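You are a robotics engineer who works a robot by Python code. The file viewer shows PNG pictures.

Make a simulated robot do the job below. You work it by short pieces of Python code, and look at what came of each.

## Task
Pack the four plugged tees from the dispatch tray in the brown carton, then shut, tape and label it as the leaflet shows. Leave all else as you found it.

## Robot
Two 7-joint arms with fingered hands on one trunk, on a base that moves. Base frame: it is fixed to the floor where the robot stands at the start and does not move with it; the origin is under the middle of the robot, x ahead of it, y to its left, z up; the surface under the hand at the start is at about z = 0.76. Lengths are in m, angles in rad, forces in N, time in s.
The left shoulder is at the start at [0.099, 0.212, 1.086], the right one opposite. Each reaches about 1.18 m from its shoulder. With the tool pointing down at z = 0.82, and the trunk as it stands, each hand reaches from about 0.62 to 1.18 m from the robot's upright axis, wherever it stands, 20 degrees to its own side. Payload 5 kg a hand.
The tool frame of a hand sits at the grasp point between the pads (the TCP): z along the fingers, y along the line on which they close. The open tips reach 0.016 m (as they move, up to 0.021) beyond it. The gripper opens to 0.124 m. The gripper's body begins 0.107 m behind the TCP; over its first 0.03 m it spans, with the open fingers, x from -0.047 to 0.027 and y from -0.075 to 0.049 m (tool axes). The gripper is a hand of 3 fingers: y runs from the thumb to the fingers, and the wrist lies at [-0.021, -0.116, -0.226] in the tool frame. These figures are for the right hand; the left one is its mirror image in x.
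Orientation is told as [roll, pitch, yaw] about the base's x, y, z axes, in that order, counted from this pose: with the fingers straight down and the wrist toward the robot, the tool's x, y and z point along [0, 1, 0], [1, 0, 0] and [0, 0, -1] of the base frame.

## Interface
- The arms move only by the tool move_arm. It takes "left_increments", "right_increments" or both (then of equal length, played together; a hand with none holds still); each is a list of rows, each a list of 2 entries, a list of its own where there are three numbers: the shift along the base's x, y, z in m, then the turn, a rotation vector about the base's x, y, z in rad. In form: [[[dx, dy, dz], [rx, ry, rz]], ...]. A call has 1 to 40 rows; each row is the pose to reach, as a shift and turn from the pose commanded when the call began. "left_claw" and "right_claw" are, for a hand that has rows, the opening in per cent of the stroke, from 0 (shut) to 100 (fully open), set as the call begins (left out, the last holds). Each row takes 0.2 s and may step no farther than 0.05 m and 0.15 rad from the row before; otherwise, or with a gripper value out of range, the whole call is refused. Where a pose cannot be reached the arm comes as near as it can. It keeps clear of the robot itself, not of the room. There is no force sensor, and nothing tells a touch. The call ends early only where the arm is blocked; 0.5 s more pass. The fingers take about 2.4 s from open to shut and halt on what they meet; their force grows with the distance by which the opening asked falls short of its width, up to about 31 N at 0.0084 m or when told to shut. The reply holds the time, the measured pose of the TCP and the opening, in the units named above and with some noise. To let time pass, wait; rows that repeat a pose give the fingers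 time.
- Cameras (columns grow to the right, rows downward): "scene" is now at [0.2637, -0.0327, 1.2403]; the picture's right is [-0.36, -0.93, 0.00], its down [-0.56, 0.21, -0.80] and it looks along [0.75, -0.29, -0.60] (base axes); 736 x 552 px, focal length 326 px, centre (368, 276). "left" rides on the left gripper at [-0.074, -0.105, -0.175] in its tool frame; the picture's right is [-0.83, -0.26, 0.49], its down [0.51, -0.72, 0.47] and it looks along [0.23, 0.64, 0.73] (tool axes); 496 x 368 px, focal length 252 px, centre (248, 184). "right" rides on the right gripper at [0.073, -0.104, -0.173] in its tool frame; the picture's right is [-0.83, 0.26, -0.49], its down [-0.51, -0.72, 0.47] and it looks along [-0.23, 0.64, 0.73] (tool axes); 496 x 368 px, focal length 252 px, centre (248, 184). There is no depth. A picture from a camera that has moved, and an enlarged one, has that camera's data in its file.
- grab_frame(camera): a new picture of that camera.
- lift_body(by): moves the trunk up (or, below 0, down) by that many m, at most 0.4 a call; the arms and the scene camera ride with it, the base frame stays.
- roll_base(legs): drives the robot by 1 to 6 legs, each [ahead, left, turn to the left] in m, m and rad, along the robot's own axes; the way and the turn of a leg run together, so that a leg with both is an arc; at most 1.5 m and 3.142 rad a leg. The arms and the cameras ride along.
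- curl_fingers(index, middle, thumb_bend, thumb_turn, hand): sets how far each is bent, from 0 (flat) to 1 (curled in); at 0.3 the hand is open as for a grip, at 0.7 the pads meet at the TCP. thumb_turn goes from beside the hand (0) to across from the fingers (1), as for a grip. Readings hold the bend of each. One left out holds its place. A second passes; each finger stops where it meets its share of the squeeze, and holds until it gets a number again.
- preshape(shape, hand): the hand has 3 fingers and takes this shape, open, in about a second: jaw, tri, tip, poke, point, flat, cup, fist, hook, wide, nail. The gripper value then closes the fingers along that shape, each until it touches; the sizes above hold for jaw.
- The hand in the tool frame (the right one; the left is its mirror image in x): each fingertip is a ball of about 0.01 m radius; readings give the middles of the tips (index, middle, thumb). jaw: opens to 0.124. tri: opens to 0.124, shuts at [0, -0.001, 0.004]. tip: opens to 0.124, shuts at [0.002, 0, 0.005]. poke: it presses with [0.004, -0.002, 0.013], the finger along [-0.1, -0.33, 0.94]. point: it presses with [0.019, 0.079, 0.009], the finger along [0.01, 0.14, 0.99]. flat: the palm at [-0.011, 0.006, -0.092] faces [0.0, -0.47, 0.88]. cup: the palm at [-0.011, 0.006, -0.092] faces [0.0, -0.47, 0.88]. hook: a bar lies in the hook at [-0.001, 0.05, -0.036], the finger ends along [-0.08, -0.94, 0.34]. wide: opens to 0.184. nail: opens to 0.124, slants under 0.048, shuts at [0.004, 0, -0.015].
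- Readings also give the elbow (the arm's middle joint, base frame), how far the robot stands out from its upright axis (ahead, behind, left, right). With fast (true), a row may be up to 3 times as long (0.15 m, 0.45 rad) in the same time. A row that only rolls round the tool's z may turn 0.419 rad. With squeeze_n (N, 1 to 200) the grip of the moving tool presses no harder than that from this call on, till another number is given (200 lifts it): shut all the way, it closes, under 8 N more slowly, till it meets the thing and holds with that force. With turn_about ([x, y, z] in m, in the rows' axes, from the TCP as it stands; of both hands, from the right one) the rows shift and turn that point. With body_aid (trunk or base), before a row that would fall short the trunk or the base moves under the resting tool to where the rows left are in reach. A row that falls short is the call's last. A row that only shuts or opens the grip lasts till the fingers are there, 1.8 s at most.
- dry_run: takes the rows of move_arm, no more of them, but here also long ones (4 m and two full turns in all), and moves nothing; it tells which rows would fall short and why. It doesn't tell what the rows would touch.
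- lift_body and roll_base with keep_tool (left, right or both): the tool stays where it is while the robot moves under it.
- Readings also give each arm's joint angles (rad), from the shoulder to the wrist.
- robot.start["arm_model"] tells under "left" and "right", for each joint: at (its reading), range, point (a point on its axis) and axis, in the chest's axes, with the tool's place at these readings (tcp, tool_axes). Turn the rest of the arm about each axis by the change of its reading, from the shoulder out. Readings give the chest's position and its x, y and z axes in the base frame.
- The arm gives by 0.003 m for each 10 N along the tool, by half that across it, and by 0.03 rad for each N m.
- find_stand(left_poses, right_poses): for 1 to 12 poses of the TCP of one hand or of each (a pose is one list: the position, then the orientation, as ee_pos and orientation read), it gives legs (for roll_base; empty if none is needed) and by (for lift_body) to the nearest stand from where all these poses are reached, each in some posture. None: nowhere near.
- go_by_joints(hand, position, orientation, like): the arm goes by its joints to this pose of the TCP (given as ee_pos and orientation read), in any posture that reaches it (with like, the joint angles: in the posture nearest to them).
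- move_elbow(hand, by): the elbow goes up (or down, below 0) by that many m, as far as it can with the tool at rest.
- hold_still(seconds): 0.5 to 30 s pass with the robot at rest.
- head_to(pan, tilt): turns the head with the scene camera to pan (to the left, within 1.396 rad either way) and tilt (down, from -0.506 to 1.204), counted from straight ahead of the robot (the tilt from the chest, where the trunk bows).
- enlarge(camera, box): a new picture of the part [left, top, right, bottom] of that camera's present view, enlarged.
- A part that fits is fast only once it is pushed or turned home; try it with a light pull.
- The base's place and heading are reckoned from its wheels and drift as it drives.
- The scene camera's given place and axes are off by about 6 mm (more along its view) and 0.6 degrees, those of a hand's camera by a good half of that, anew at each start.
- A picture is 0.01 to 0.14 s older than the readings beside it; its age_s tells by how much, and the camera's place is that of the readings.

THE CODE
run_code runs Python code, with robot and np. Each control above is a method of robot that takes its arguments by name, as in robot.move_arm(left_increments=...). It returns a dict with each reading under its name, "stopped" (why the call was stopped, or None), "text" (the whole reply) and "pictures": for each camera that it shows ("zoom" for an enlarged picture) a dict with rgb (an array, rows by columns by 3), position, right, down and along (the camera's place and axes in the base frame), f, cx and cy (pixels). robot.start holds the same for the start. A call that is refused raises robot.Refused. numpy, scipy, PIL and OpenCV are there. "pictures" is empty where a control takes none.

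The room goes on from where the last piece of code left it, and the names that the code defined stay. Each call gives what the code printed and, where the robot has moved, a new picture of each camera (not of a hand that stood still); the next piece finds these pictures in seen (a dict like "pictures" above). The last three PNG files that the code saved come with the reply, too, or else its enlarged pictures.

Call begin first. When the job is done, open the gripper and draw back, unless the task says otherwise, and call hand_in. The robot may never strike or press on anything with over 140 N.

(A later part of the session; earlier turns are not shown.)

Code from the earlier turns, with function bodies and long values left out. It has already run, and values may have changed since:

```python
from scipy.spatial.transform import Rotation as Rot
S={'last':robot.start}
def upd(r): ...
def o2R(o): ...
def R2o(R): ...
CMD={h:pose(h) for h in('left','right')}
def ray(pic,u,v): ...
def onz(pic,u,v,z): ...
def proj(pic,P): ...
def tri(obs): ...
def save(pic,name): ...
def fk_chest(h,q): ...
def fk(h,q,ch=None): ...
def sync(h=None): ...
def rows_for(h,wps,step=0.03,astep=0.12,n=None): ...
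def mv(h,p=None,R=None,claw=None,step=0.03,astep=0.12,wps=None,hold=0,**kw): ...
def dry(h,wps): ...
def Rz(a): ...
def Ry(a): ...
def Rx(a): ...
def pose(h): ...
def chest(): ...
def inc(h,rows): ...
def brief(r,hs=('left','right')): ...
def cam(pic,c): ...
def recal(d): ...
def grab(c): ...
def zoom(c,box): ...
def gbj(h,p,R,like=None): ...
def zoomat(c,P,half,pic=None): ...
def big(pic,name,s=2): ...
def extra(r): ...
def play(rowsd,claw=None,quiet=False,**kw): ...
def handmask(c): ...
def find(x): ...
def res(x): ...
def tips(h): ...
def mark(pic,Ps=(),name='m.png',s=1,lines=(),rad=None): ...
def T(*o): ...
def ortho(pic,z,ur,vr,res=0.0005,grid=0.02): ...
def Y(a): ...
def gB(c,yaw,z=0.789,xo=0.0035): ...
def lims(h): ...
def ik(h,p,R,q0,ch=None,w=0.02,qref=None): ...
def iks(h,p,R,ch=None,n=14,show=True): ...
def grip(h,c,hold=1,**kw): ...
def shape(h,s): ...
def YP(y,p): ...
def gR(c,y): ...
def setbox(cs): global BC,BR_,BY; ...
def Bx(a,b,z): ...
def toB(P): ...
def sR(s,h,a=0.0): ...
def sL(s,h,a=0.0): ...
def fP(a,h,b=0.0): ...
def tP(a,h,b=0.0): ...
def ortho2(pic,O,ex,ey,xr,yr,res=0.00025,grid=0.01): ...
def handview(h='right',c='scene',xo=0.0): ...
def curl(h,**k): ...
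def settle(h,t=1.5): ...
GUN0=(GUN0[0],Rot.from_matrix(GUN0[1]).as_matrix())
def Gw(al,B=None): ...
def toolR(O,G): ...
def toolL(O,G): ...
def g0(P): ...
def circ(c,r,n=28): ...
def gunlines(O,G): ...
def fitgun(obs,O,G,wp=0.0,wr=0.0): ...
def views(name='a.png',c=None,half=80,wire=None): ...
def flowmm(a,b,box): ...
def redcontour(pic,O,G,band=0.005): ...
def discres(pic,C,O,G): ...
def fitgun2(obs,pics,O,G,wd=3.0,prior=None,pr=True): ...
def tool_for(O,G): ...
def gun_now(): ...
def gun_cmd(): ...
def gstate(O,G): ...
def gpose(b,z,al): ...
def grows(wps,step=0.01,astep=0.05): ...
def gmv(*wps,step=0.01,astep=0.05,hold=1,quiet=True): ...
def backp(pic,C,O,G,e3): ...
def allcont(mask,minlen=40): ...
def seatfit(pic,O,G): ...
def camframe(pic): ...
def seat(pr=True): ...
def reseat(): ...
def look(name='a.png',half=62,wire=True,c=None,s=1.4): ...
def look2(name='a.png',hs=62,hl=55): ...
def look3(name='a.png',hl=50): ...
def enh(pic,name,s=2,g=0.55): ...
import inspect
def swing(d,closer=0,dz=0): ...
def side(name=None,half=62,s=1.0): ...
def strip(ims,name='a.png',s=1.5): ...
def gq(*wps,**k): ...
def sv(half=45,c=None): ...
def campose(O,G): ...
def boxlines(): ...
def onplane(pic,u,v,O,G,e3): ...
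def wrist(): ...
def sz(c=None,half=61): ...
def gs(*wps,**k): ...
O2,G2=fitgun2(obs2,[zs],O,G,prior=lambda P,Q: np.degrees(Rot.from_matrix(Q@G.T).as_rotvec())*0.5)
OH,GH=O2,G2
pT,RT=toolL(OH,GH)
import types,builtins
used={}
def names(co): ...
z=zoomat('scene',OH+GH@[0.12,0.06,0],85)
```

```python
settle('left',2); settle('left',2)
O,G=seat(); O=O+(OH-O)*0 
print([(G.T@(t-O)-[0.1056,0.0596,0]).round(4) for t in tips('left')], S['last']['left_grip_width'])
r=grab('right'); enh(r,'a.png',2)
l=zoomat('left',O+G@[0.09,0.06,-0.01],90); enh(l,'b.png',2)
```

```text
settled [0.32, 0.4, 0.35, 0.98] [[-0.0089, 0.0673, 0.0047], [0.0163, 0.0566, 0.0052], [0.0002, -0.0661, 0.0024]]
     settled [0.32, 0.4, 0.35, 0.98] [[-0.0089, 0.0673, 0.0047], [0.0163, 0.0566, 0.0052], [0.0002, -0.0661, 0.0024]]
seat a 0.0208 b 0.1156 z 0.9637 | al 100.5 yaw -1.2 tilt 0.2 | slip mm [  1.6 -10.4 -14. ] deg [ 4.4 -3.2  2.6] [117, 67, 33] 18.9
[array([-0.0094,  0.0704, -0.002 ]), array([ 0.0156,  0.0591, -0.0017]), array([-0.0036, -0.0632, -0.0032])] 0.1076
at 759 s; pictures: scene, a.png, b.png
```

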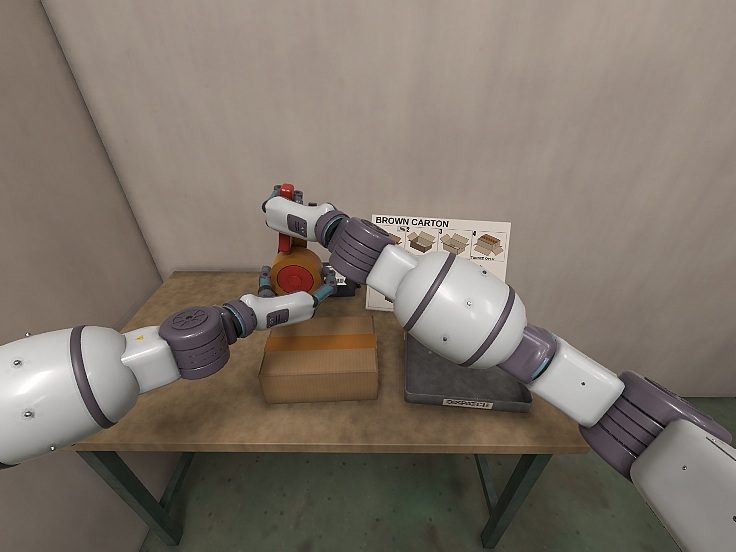

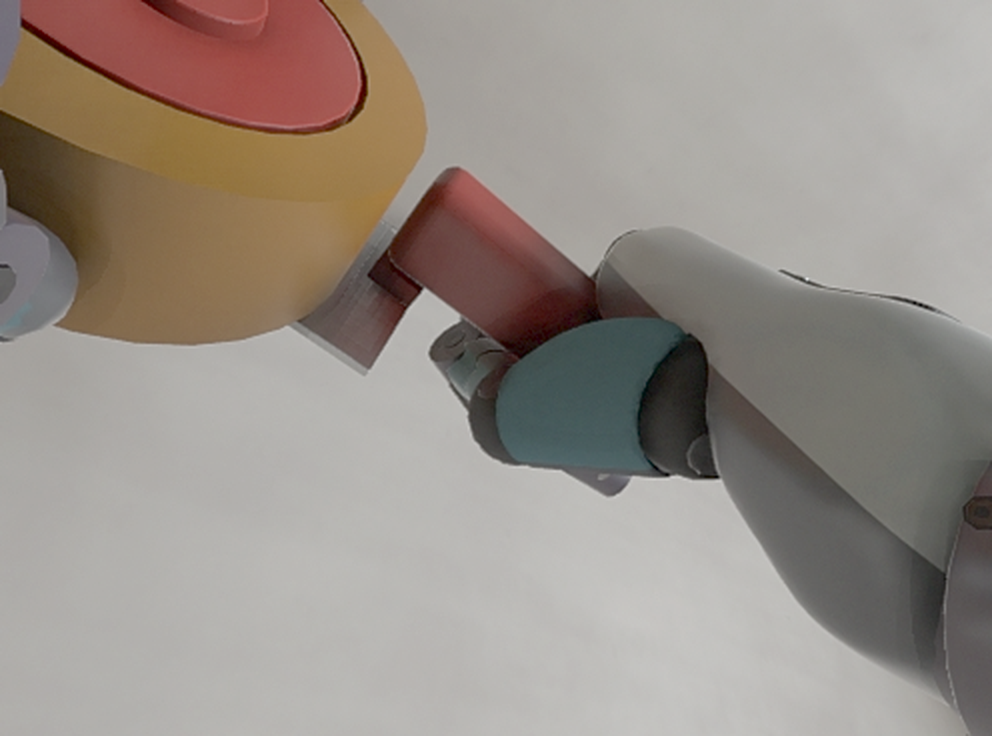

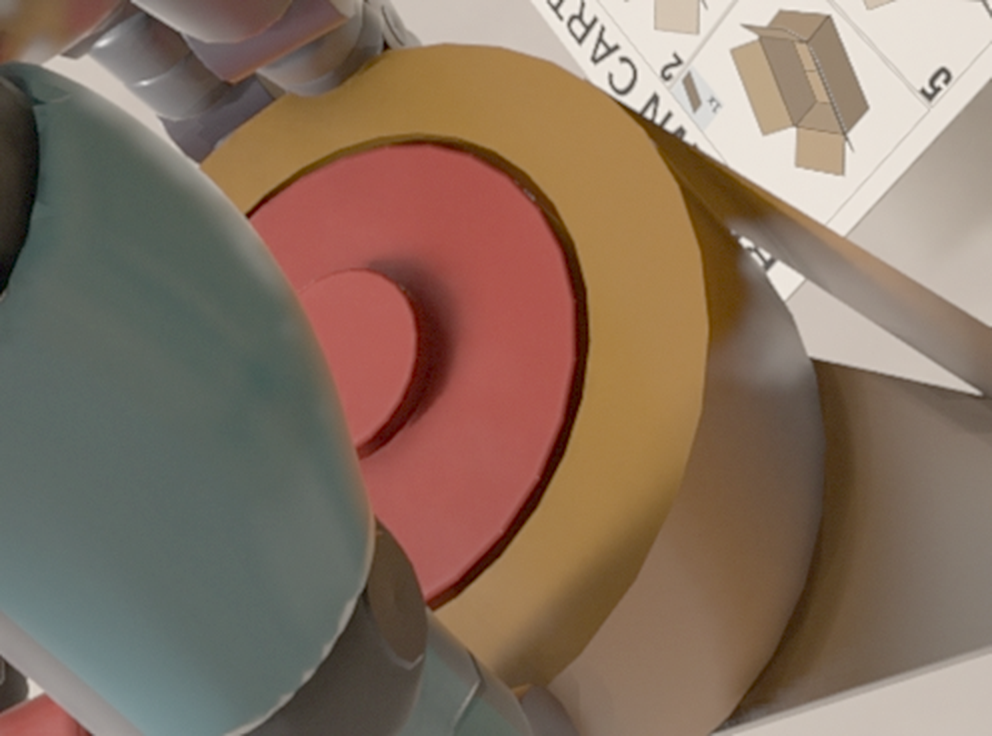

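```python
curl('right',index=0.75,middle=0.75,thumb_bend=0.6); settle('right',1.0); seat(); print(S['last']['left_fingertips'])
curl('right',index=0.3,middle=0.3,thumb_bend=0.2); settle('right',2.0); seat(); print(S['last']['left_fingertips'])
z=zoomat('scene',OH+GH@[0.15,0.06,0],100); enh(z,'a.png',1.3)
```

```text
{'index': 0.75, 'middle': 0.75, 'thumb_bend': 0.6} -> [0.89, 0.84, 0.34, 0.65] [[0.0065, -0.0196, -0.044], [-0.0147, -0.0045, -0.0372], [0.0631, -0.037, -0.0069]] []
     settled [0.83, 0.81, 0.4, 0.69] [[0.0081, -0.0169, -0.0252], [-0.0139, -0.0089, -0.0233], [0.0626, -0.0385, -0.007]]
seat a 0.0176 b 0.1155 z 0.9594 | al 100.2 yaw -0.5 tilt -1.0 | slip mm [ -0.2  -9.3 -15.2] deg [ 5.  -4.3  2.4] [113, 67, 34] 21.8
[[-0.0089, 0.0673, 0.0047], [0.0157, 0.0562, 0.0059], [-0.0012, -0.0655, 0.0042]]
{'index': 0.3, 'middle': 0.3, 'thumb_bend': 0.2} -> [0.55, 0.45, 0.27, 0.69] [[0.0079, 0.0338, 0.0022], [-0.0152, 0.0479, 0.0074], [0.055, -0.083, -0.0116]] []
     settled [0.3, 0.31, 0.27, 0.7] [[0.0089, 0.0716, 0.0045], [-0.0148, 0.0714, 0.0055], [0.055, -0.083, -0.0116]]
seat a 0.0167 b 0.1168 z 0.9615 | al 101.0 yaw -0.4 tilt -1.8 | slip mm [  1.5 -12.5 -17.4] deg [ 4.7 -5.3  3.2] [117, 64, 34] 23.4
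[[-0.0091, 0.0668, 0.0047], [0.0157, 0.0562, 0.0059], [0.0001, -0.0655, 0.0029]]
at 765 s; pictures: scene, right, a.png
```

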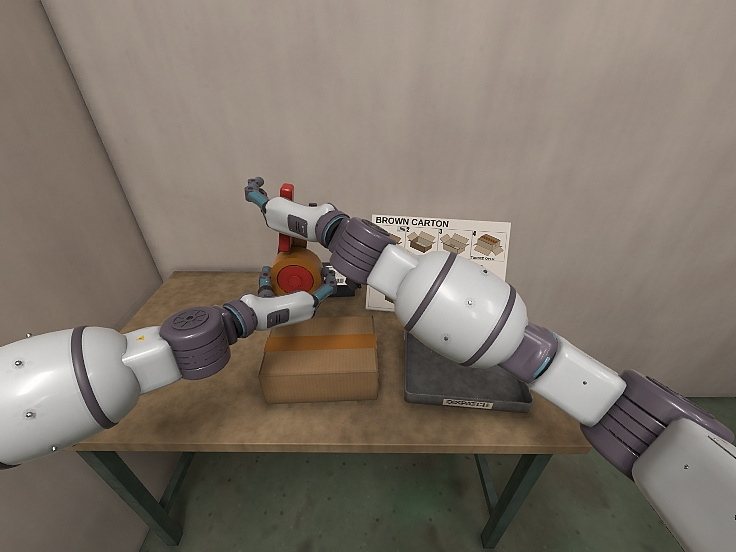

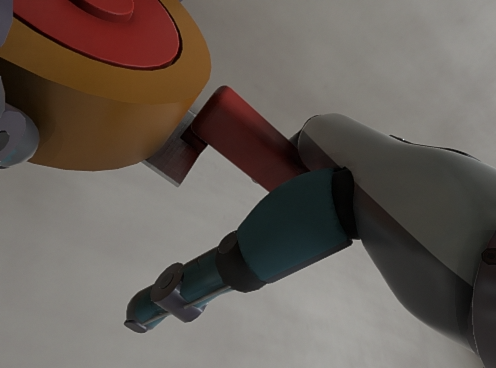

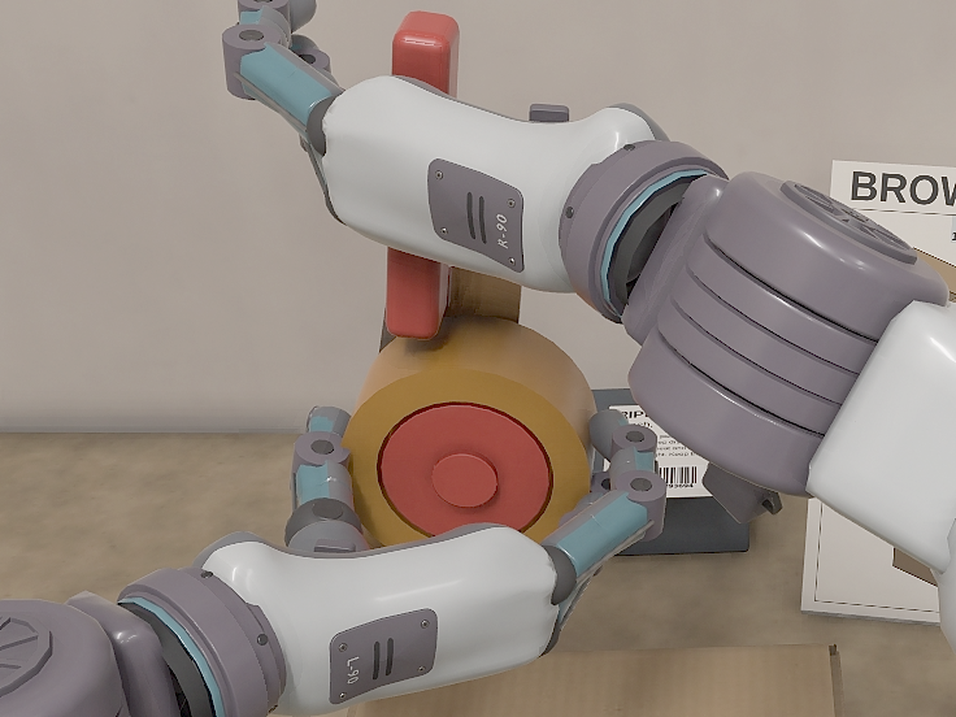

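```python
O,G=seat(False); pl,Rl=CMD['left']; GL=[Rl.T@(O-pl),Rl.T@G]; print(GL[0],np.degrees(Rot.from_matrix(GL[1]).as_rotvec()))
pr_,Rr_=CMD['right']
w1=pr_-0.025*Rr_[:,2]+0.01*G[:,0]; w2=w1-0.04*Rr_[:,2]+0.11*G[:,0]; w3=w2+[-0.03,-0.15,0.0]; w4=np.array([0.62,-0.28,1.2])
wp=[(w1,Rr_),(w2,Rr_),(w3,Rr_),(w4,Rr_)]
t=dry('right',wp); print(t)
if t.startswith('every'):
    mv('right',wps=wp[:1],step=0.01); mv('right',wps=wp[1:],step=0.03,hold=1)
print(S['last']['left_fingertips'])
```

```text
[-0.1032 -0.0667  0.0008] [ 0.9255 -2.7822  2.0745]
every row is in reach
right fingertips at the last pose, as now bent (base frame): [[0.542, -0.359, 1.201], [0.54, -0.362, 1.225], [0.512, -0.504, 1.135]]
right p [0.6732 0.1594 1.2152] o [-1.674 -0.125  1.7  ] w 0.1471 err [ 1.1 -0.3  0. ] [0.003 0.002 0.   ] elb [ 0.274 -0.355  1.048] q [1.384, 0.407, -1.014, 1.824, -0.03, -0.456, -0.525]
right p [ 0.6208 -0.2786  1.1989] o [-1.674 -0.125  1.702] w 0.1472 err [ 0.8  1.4 -1.1] [0.003 0.002 0.002] elb [ 0.028 -0.64   1.167] q [1.107, 1.241, -0.761, 1.944, 0.272, 0.194, -0.459]
[[-0.0091, 0.0668, 0.0047], [0.0157, 0.0562, 0.0059], [0.0001, -0.0655, 0.0029]]
at 770 s; pictures: scene, right
```

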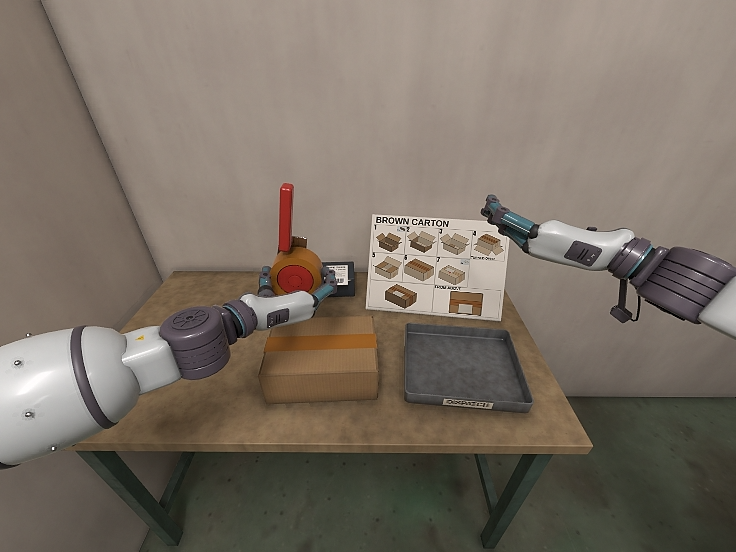

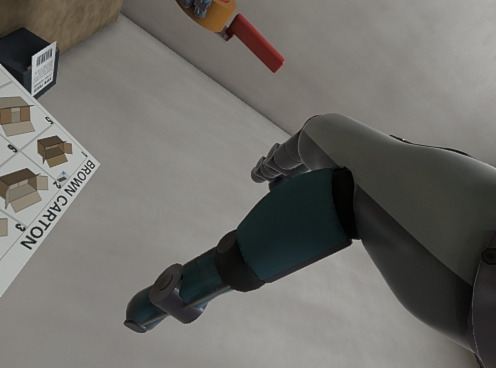

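```python
pG,RG=toolL(*GUN0); pl,Rl=CMD['left']
def slerp(Ra,Rb,f): return Rot.from_rotvec(Rot.from_matrix(Rb@Ra.T).as_rotvec()*f).as_matrix()@Ra
wp=[(np.array([0.68,0.40,1.02]),Rl),(np.array([0.74,0.47,0.96]),slerp(Rl,RG,0.33)),(np.array([0.78,0.49,0.91]),slerp(Rl,RG,0.66)),(pG+[0,0,0.07],RG)]
for p_,R_ in wp:
    Og,Gg=p_+R_@GL[0],R_@GL[1]; print('roller',Og.round(3),'butt',(Og+Gg@[0.293,0.031,0]).round(3))
t=dry('left',wp+[(pG,RG)]); print(t)
if t.startswith('every'):
    mv('left',wps=wp[:2],step=0.02,astep=0.07); print(S['last']['left_fingertips'])
    mv('left',wps=wp[2:],step=0.02,astep=0.07,hold=1); print(S['last']['left_fingertips'])
    pl,Rl=CMD['left']; Og,Gg=pl+Rl@GL[0],Rl@GL[1]
    z=zoomat('scene',Og+Gg@[0.14,0.04,0],90); mark(z,[],'a.png',1.5,gunlines(Og,Gg)); S['zs']=z
```

```text
roller [0.679 0.482 0.928] butt [0.693 0.396 1.21 ]
roller [0.68  0.488 0.854] butt [0.793 0.568 1.115]
roller [0.698 0.431 0.84 ] butt [0.809 0.664 0.982]
roller [0.751 0.389 0.861] butt [0.755 0.683 0.846]
every row is in reach
left fingertips at the last pose, as now bent (base frame): [[0.972, 0.258, 0.788], [0.964, 0.283, 0.787], [0.842, 0.284, 0.79]]
left p [0.7408 0.4688 0.9601] o [ 1.127 -0.208 -1.052] w 0.1066 err [ 0.8 -1.2  0.1] [0.001 0.005 0.001] elb [0.095 0.632 1.131] q [1.292, 1.065, -1.108, 1.527, -0.009, -0.183, 0.176]
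[[-0.0091, 0.0668, 0.0047], [0.0155, 0.0561, 0.0059], [0.0001, -0.0655, 0.0029]]
left p [0.8044 0.4988 0.8628] o [-0.005  0.001  0.13 ] w 0.1077 err [ 0.1 -1.3  0.8] [-0.005  0.     0.002] elb [0.251 0.505 1.153] q [1.609, 0.689, -1.246, 0.808, 1.14, -0.812, 0.29]
[[-0.0075, 0.0667, 0.0056], [0.0157, 0.0555, 0.0051], [0.0004, -0.0649, 0.004]]
at 781 s; pictures: scene, left, a.png
```

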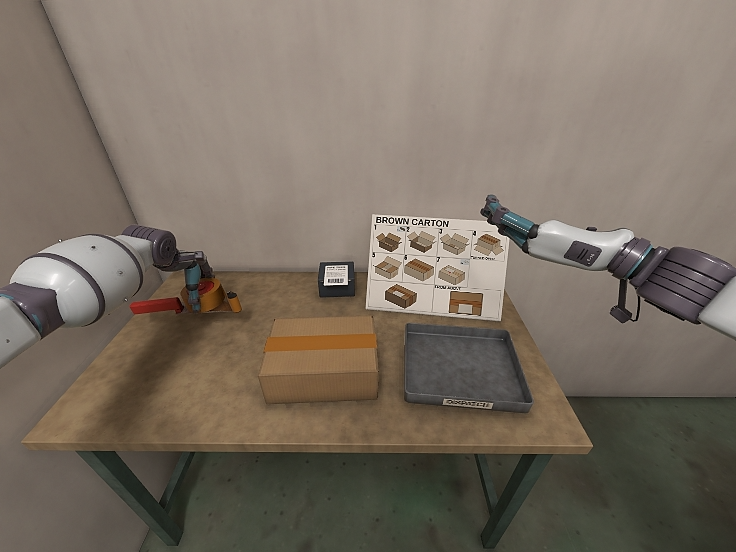

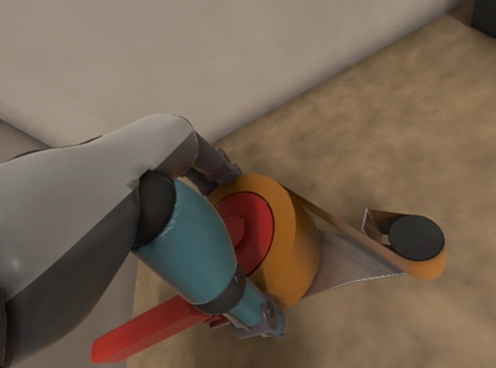

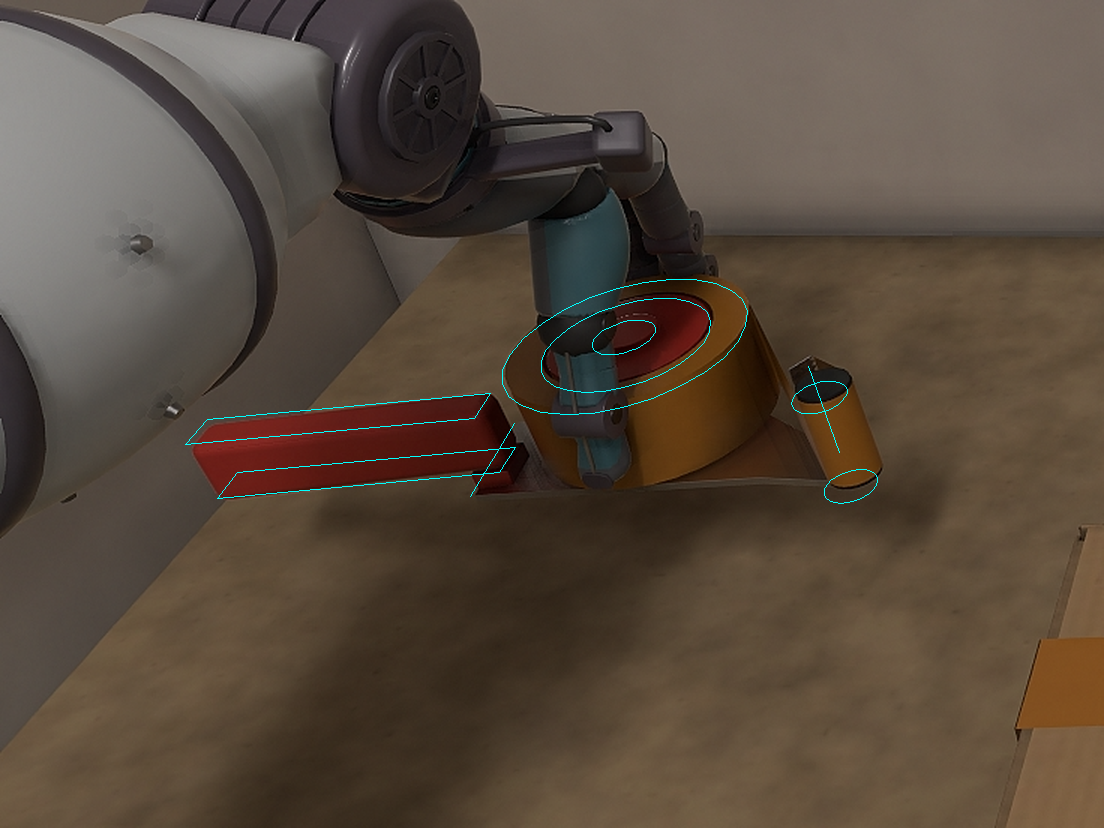

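```python
mv('left',pG+[0.003,0.001,0.02],RG,step=0.015)
mv('left',pG+[0.003,0.001,0.0],RG,step=0.004,hold=2); print(S['last']['left_fingertips'])
grip('left',100,hold=2); settle('left',1.5)
mv('left',pG+[0.003,0.001,0.06],RG,step=0.012); mv('left',pG+[-0.04,0.0,0.16],RG,hold=1)
z=zoomat('scene',GUN0[0]+GUN0[1]@[0.14,0.04,0],90); mark(z,[],'a.png',1.5,gunlines(*GUN0));
```

```text
left p [0.8089 0.4986 0.8136] o [-0.003  0.001  0.13 ] w 0.1082 err [ 1.6 -2.5  1.6] [-0.003  0.001  0.002] elb [0.258 0.481 1.133] q [1.564, 0.627, -1.223, 0.688, 1.155, -0.742, 0.22]
left p [0.8085 0.5001 0.7952] o [ 0.007 -0.004  0.129] w 0.1077 err [ 1.2 -1.   3.2] [ 0.007 -0.003  0.001] elb [0.262 0.47  1.124] q [1.546, 0.606, -1.218, 0.651, 1.148, -0.714, 0.204]
[[-0.0083, 0.0663, 0.0051], [0.0162, 0.0576, 0.0052], [-0.001, -0.064, 0.0039]]
left p [0.8077 0.4999 0.7923] o [-0.001  0.001  0.128] w 0.1167 err [ 0.4 -1.2  0.3] [-0.001  0.001 -0.   ] elb [0.263 0.471 1.124] q [1.545, 0.6, -1.213, 0.641, 1.161, -0.716, 0.19]
  tips [[-0.0082, 0.0705, 0.0042], [0.0157, 0.0718, 0.0046], [-0.0006, -0.072, 0.0022]] bend [0.3, 0.3, 0.34, 0.97]
     settled [0.3, 0.3, 0.33, 0.97] [[-0.0082, 0.0705, 0.0042], [0.0157, 0.0718, 0.0046], [0.0003, -0.073, 0.0017]]
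left p [0.8075 0.4993 0.8533] o [-0.001  0.001  0.128] w 0.124 err [ 0.2 -1.8  1.3] [-0.001  0.001 -0.   ] elb [0.254 0.497 1.151] q [1.606, 0.672, -1.248, 0.775, 1.147, -0.796, 0.271]
left p [0.7655 0.4993 0.9523] o [-0.001  0.001  0.128] w 0.124 err [ 1.1 -0.8  0.3] [-0.001  0.001 -0.   ] elb [0.209 0.567 1.191] q [1.669, 0.85, -1.246, 1.105, 1.101, -0.958, 0.424]
at 791 s; pictures: scene, left, a.png
```

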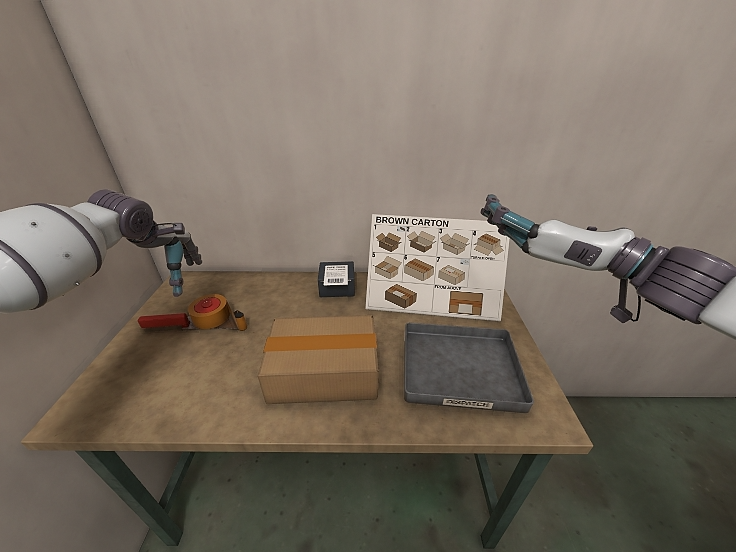

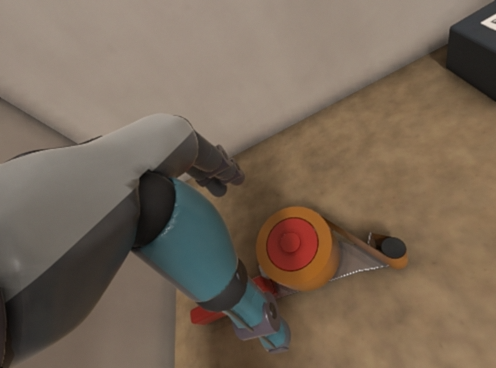

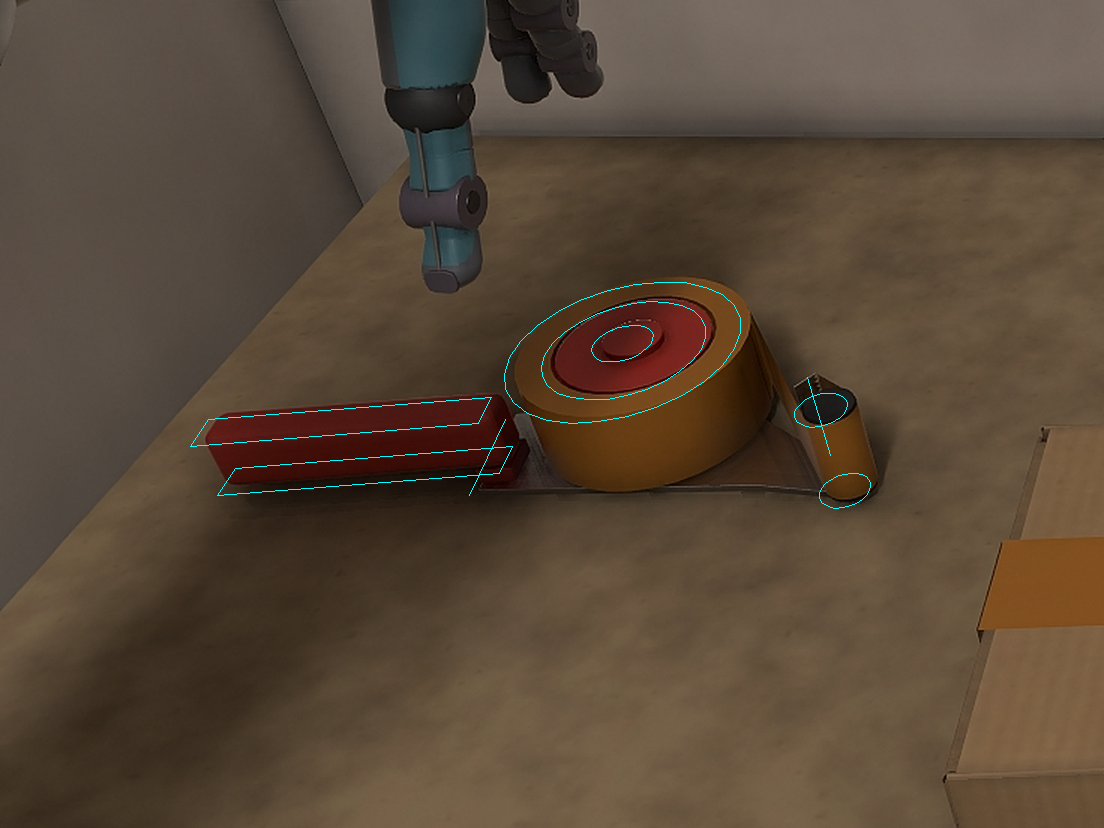

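```python
z=zoom('scene',[364,208,516,324]); enh(z,'a.png',1.8)
z=zoom('scene',[366,250,490,322]); enh(z,'b.png',1.8)
zd=zoom('scene',[296,248,380,311]); enh(zd,'c.png',1.5)
```

```text
at 791 s; pictures: a.png, b.png, c.png
```

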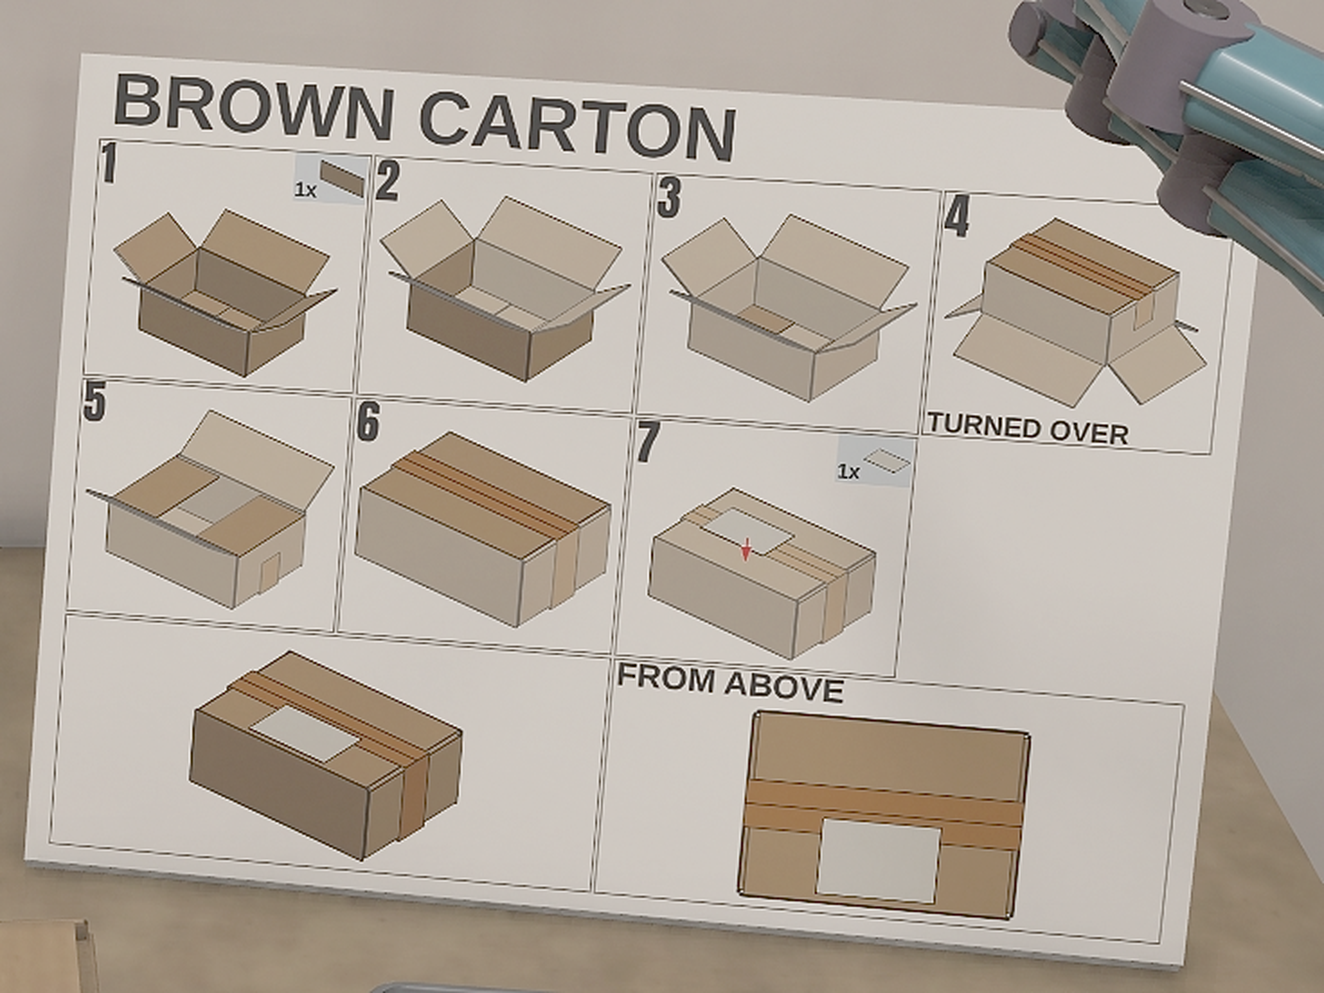

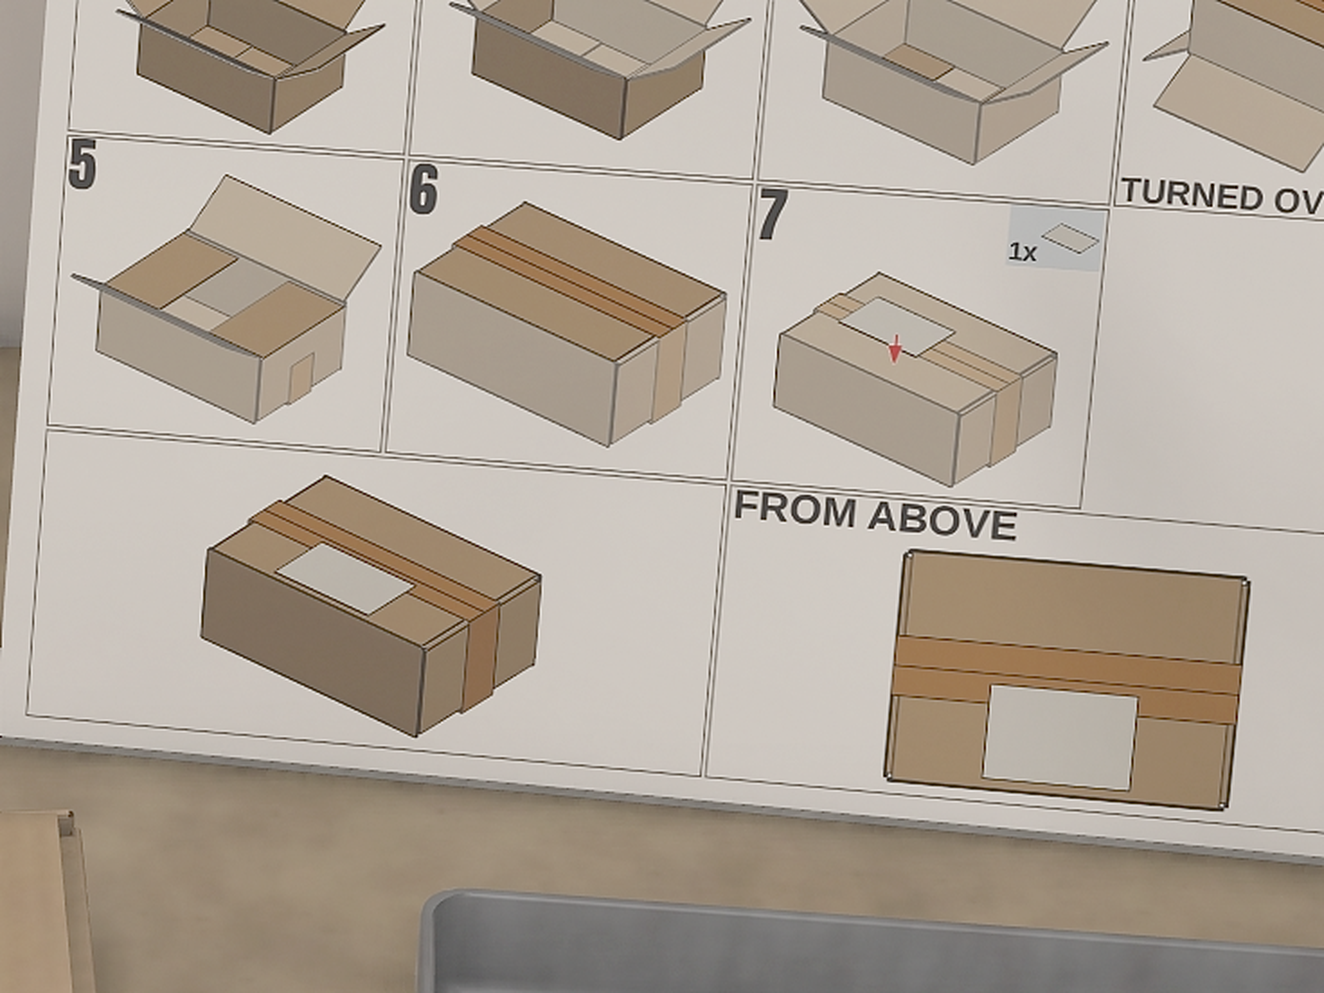

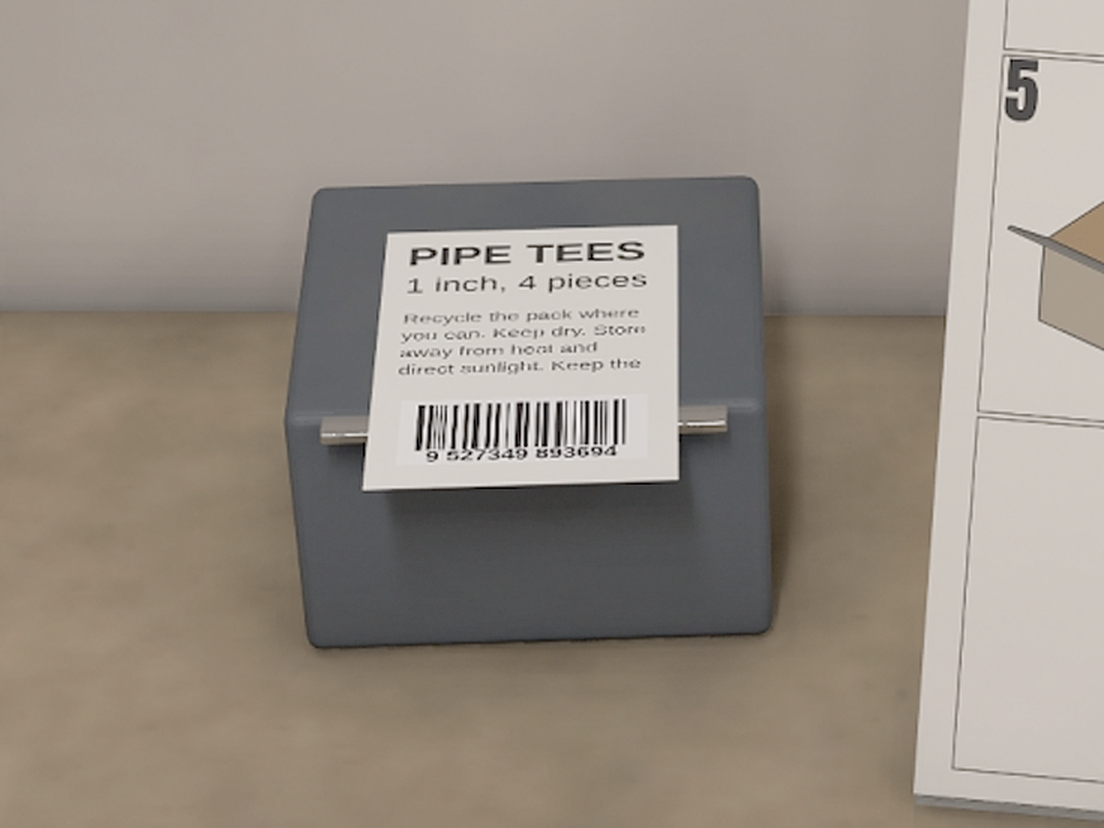

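```python
shape('right','jaw'); sync('right'); 
def camR(h,p,R):
    pic=grab(h); cp,cR=camframe(pic); pt,Rt=pose(h); q=Rt.T@(cp-pt); Q=Rt.T@cR; Rc=R@Q
    return dict(position=p+R@q,right=Rc[:,0],down=Rc[:,1],along=Rc[:,2],f=pic['f'],cx=pic['cx'],cy=pic['cy'])
pv,Rv=np.array([0.66,-0.17,0.93]),YP(50,-15)
c=camR('right',pv,Rv); print(toB(c['position']),proj(c,Bx(0,-0.134,0.83)))
pr_,Rr_=CMD['right']
wp=[(np.array([0.62,-0.25,1.08]),slerp(Rr_,Rv,0.5)),(pv,Rv)]
t=dry('right',wp); print(t)
if t.startswith('every'):
    mv('right',wps=wp,claw=0,hold=1)
    r=zoomat('right',Bx(0,-0.134,0.83),75); enh(r,'a.png',2)
```

```text
jaw 0.1186 [[0.0089, 0.0716, 0.0045], [-0.0148, 0.0714, 0.0055], [0.0008, -0.0713, 0.0019]] [0.3, 0.3, 0.29, 0.97] []
[-0.1271 -0.3587  1.0762] [126.0793 169.23  ]
every row is in reach
right fingertips at the last pose, as now bent (base frame): [[0.646, -0.287, 0.944], [0.66, -0.306, 0.943], [0.538, -0.374, 0.909]]
right p [ 0.6612 -0.1717  0.9318] o [-0.002 -0.258  0.877] w 0.0015 err [ 1.2 -1.7  1.8] [-0.004  0.001  0.004] elb [ 0.216 -0.548  1.252] q [1.897, 0.894, -1.812, 1.538, 1.962, -0.41, -0.531]
at 797 s; pictures: scene, right, a.png
```

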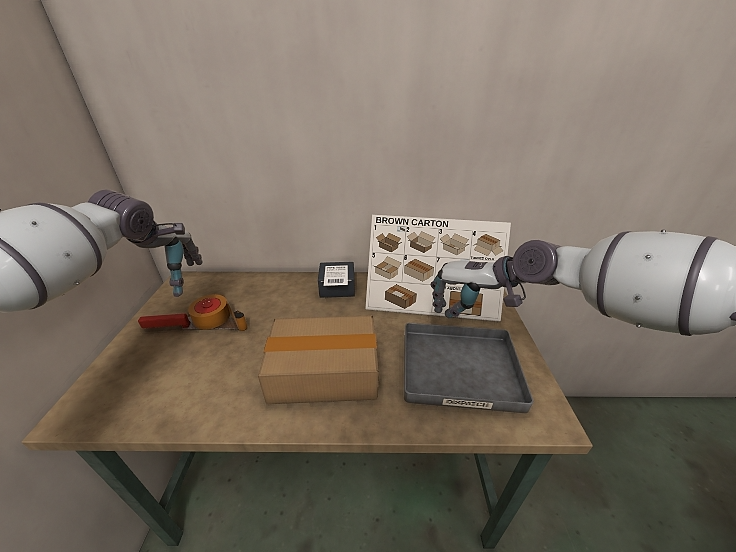

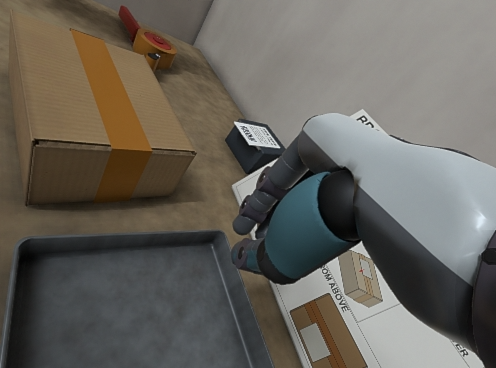

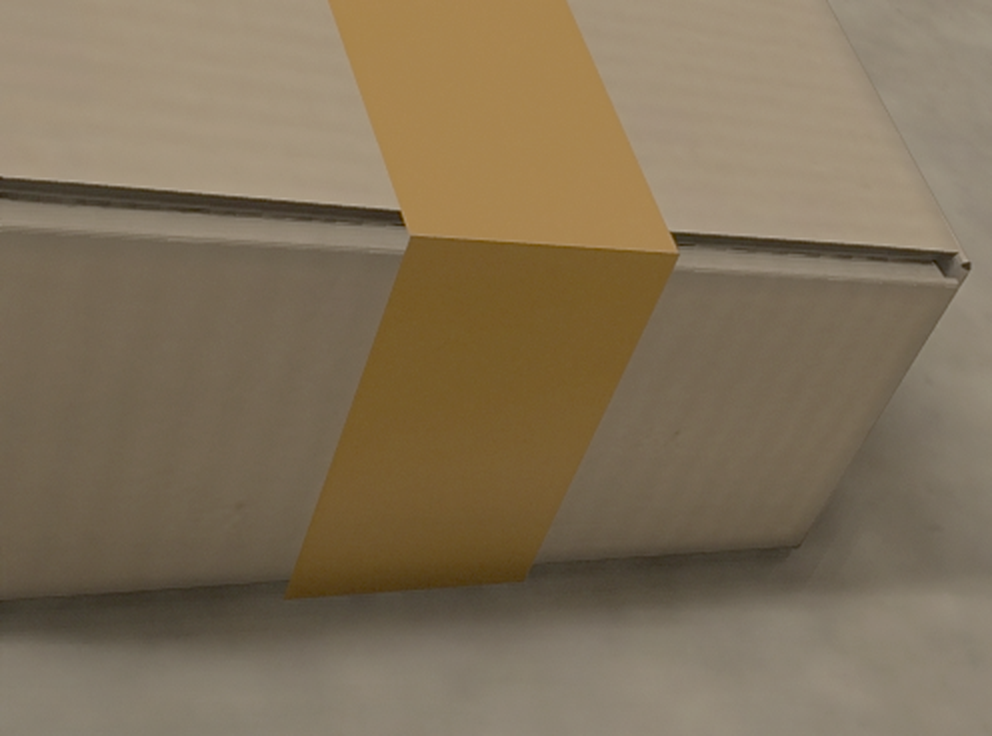

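```python
pv,Rv=np.array([0.69,-0.13,0.88]),YP(52,-38)
c=camR('right',pv,Rv); print(toB(c['position']),proj(c,Bx(0,-0.134,0.82)))
t=dry('right',[(pv,Rv)]); print(t)
if t.startswith('every'):
    mv('right',pv,Rv,hold=1)
    r=zoomat('right',Bx(0,-0.134,0.815),62); enh(r,'a.png',2)
    mark(r,[Bx(-0.035,-0.134,z_) for z_ in(0.866,0.842,0.818,0.812,0.794,0.77)],'b.png',2);
```

```text
[-0.1222 -0.3586  0.9548] [100.3337 194.7028]
every row is in reach
right fingertips at the last pose, as now bent (base frame): [[0.635, -0.291, 0.878], [0.651, -0.309, 0.882], [0.626, -0.31, 0.866]]
right p [ 0.6901 -0.1305  0.8804] o [-0.002 -0.663  0.914] w 0.0001 err [ 0.1 -0.5  0.4] [-0.001 -0.001  0.005] elb [ 0.174 -0.514  1.07 ] q [1.288, 0.799, -1.122, 1.391, 2.379, -0.391, -1.33]
at 798 s; pictures: scene, right, a.png, b.png
```

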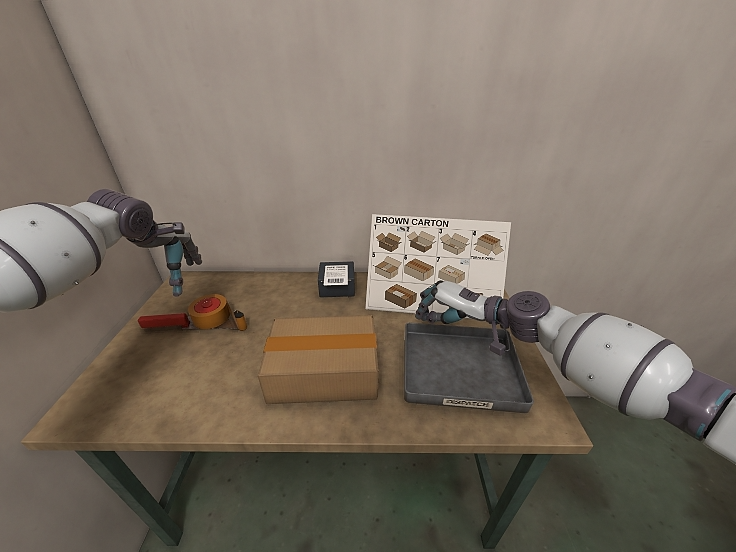

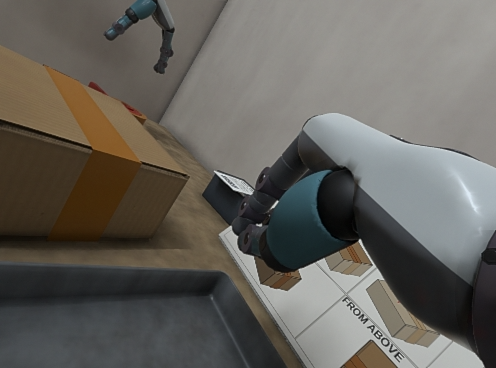

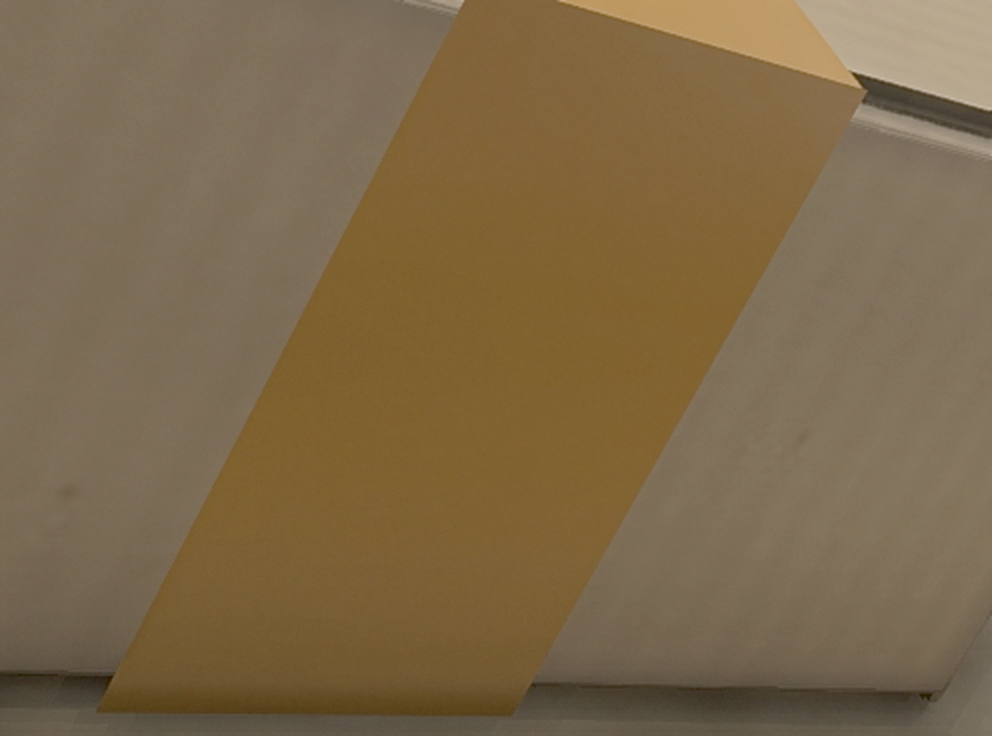

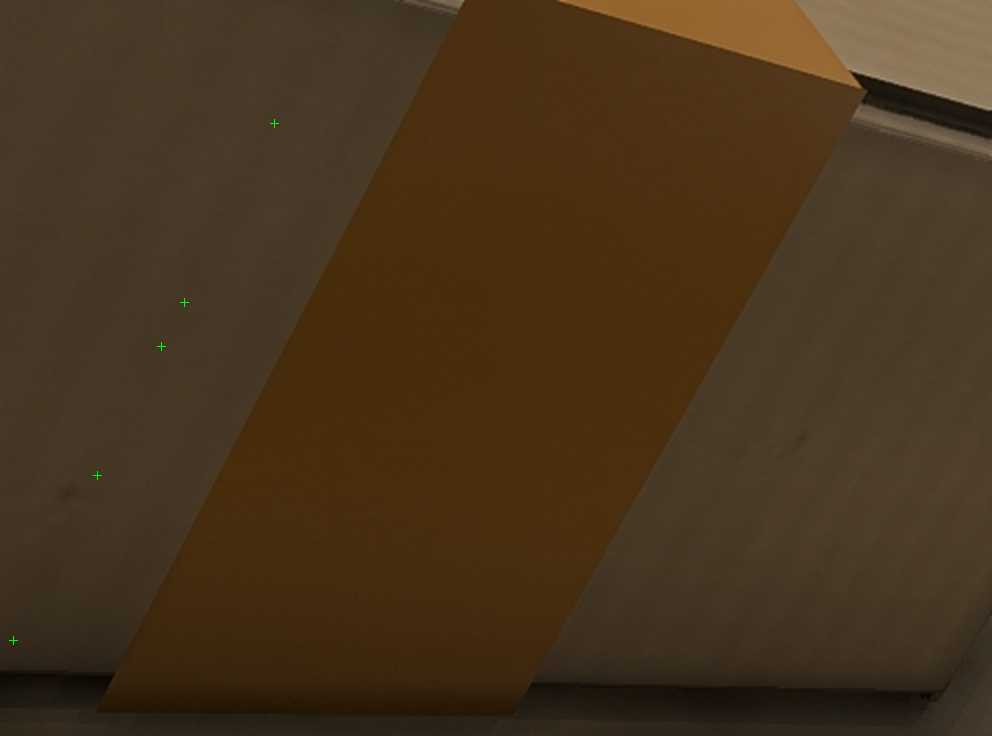

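```python
pv,Rv=Bx(0.04,0.26,0.87),YP(-62,-42)
c=camR('left',pv,Rv); print(toB(c['position']),proj(c,Bx(0,0.134,0.82)))
pl,Rl=CMD['left']
wp=[(np.array([0.68,0.45,0.96]),slerp(Rl,Rv,0.5)),(pv+[0,0,0.05],Rv),(pv,Rv)]
t=dry('left',wp); print(t)
if t.startswith('every'):
    mv('left',wps=wp,claw=0,hold=1)
    zl=zoomat('left',Bx(0,0.134,0.815),65); enh(zl,'a.png',2)
```

```text
[-0.1105  0.4084  0.9329] [343.6187 202.8113]
every row is in reach
left fingertips at the last pose, as now bent (base frame): [[0.717, 0.157, 0.916], [0.741, 0.161, 0.916], [0.7, 0.265, 0.821]]
left p [0.6332 0.3877 0.8721] o [-0.005 -0.735 -1.075] w 0.0233 err [ 0.7 -1.7  2.1] [-0.003  0.002  0.004] elb [0.105 0.571 1.037] q [1.056, 0.845, -0.639, 1.079, 2.431, -1.079, -1.611]
at 803 s; pictures: scene, left, a.png
```

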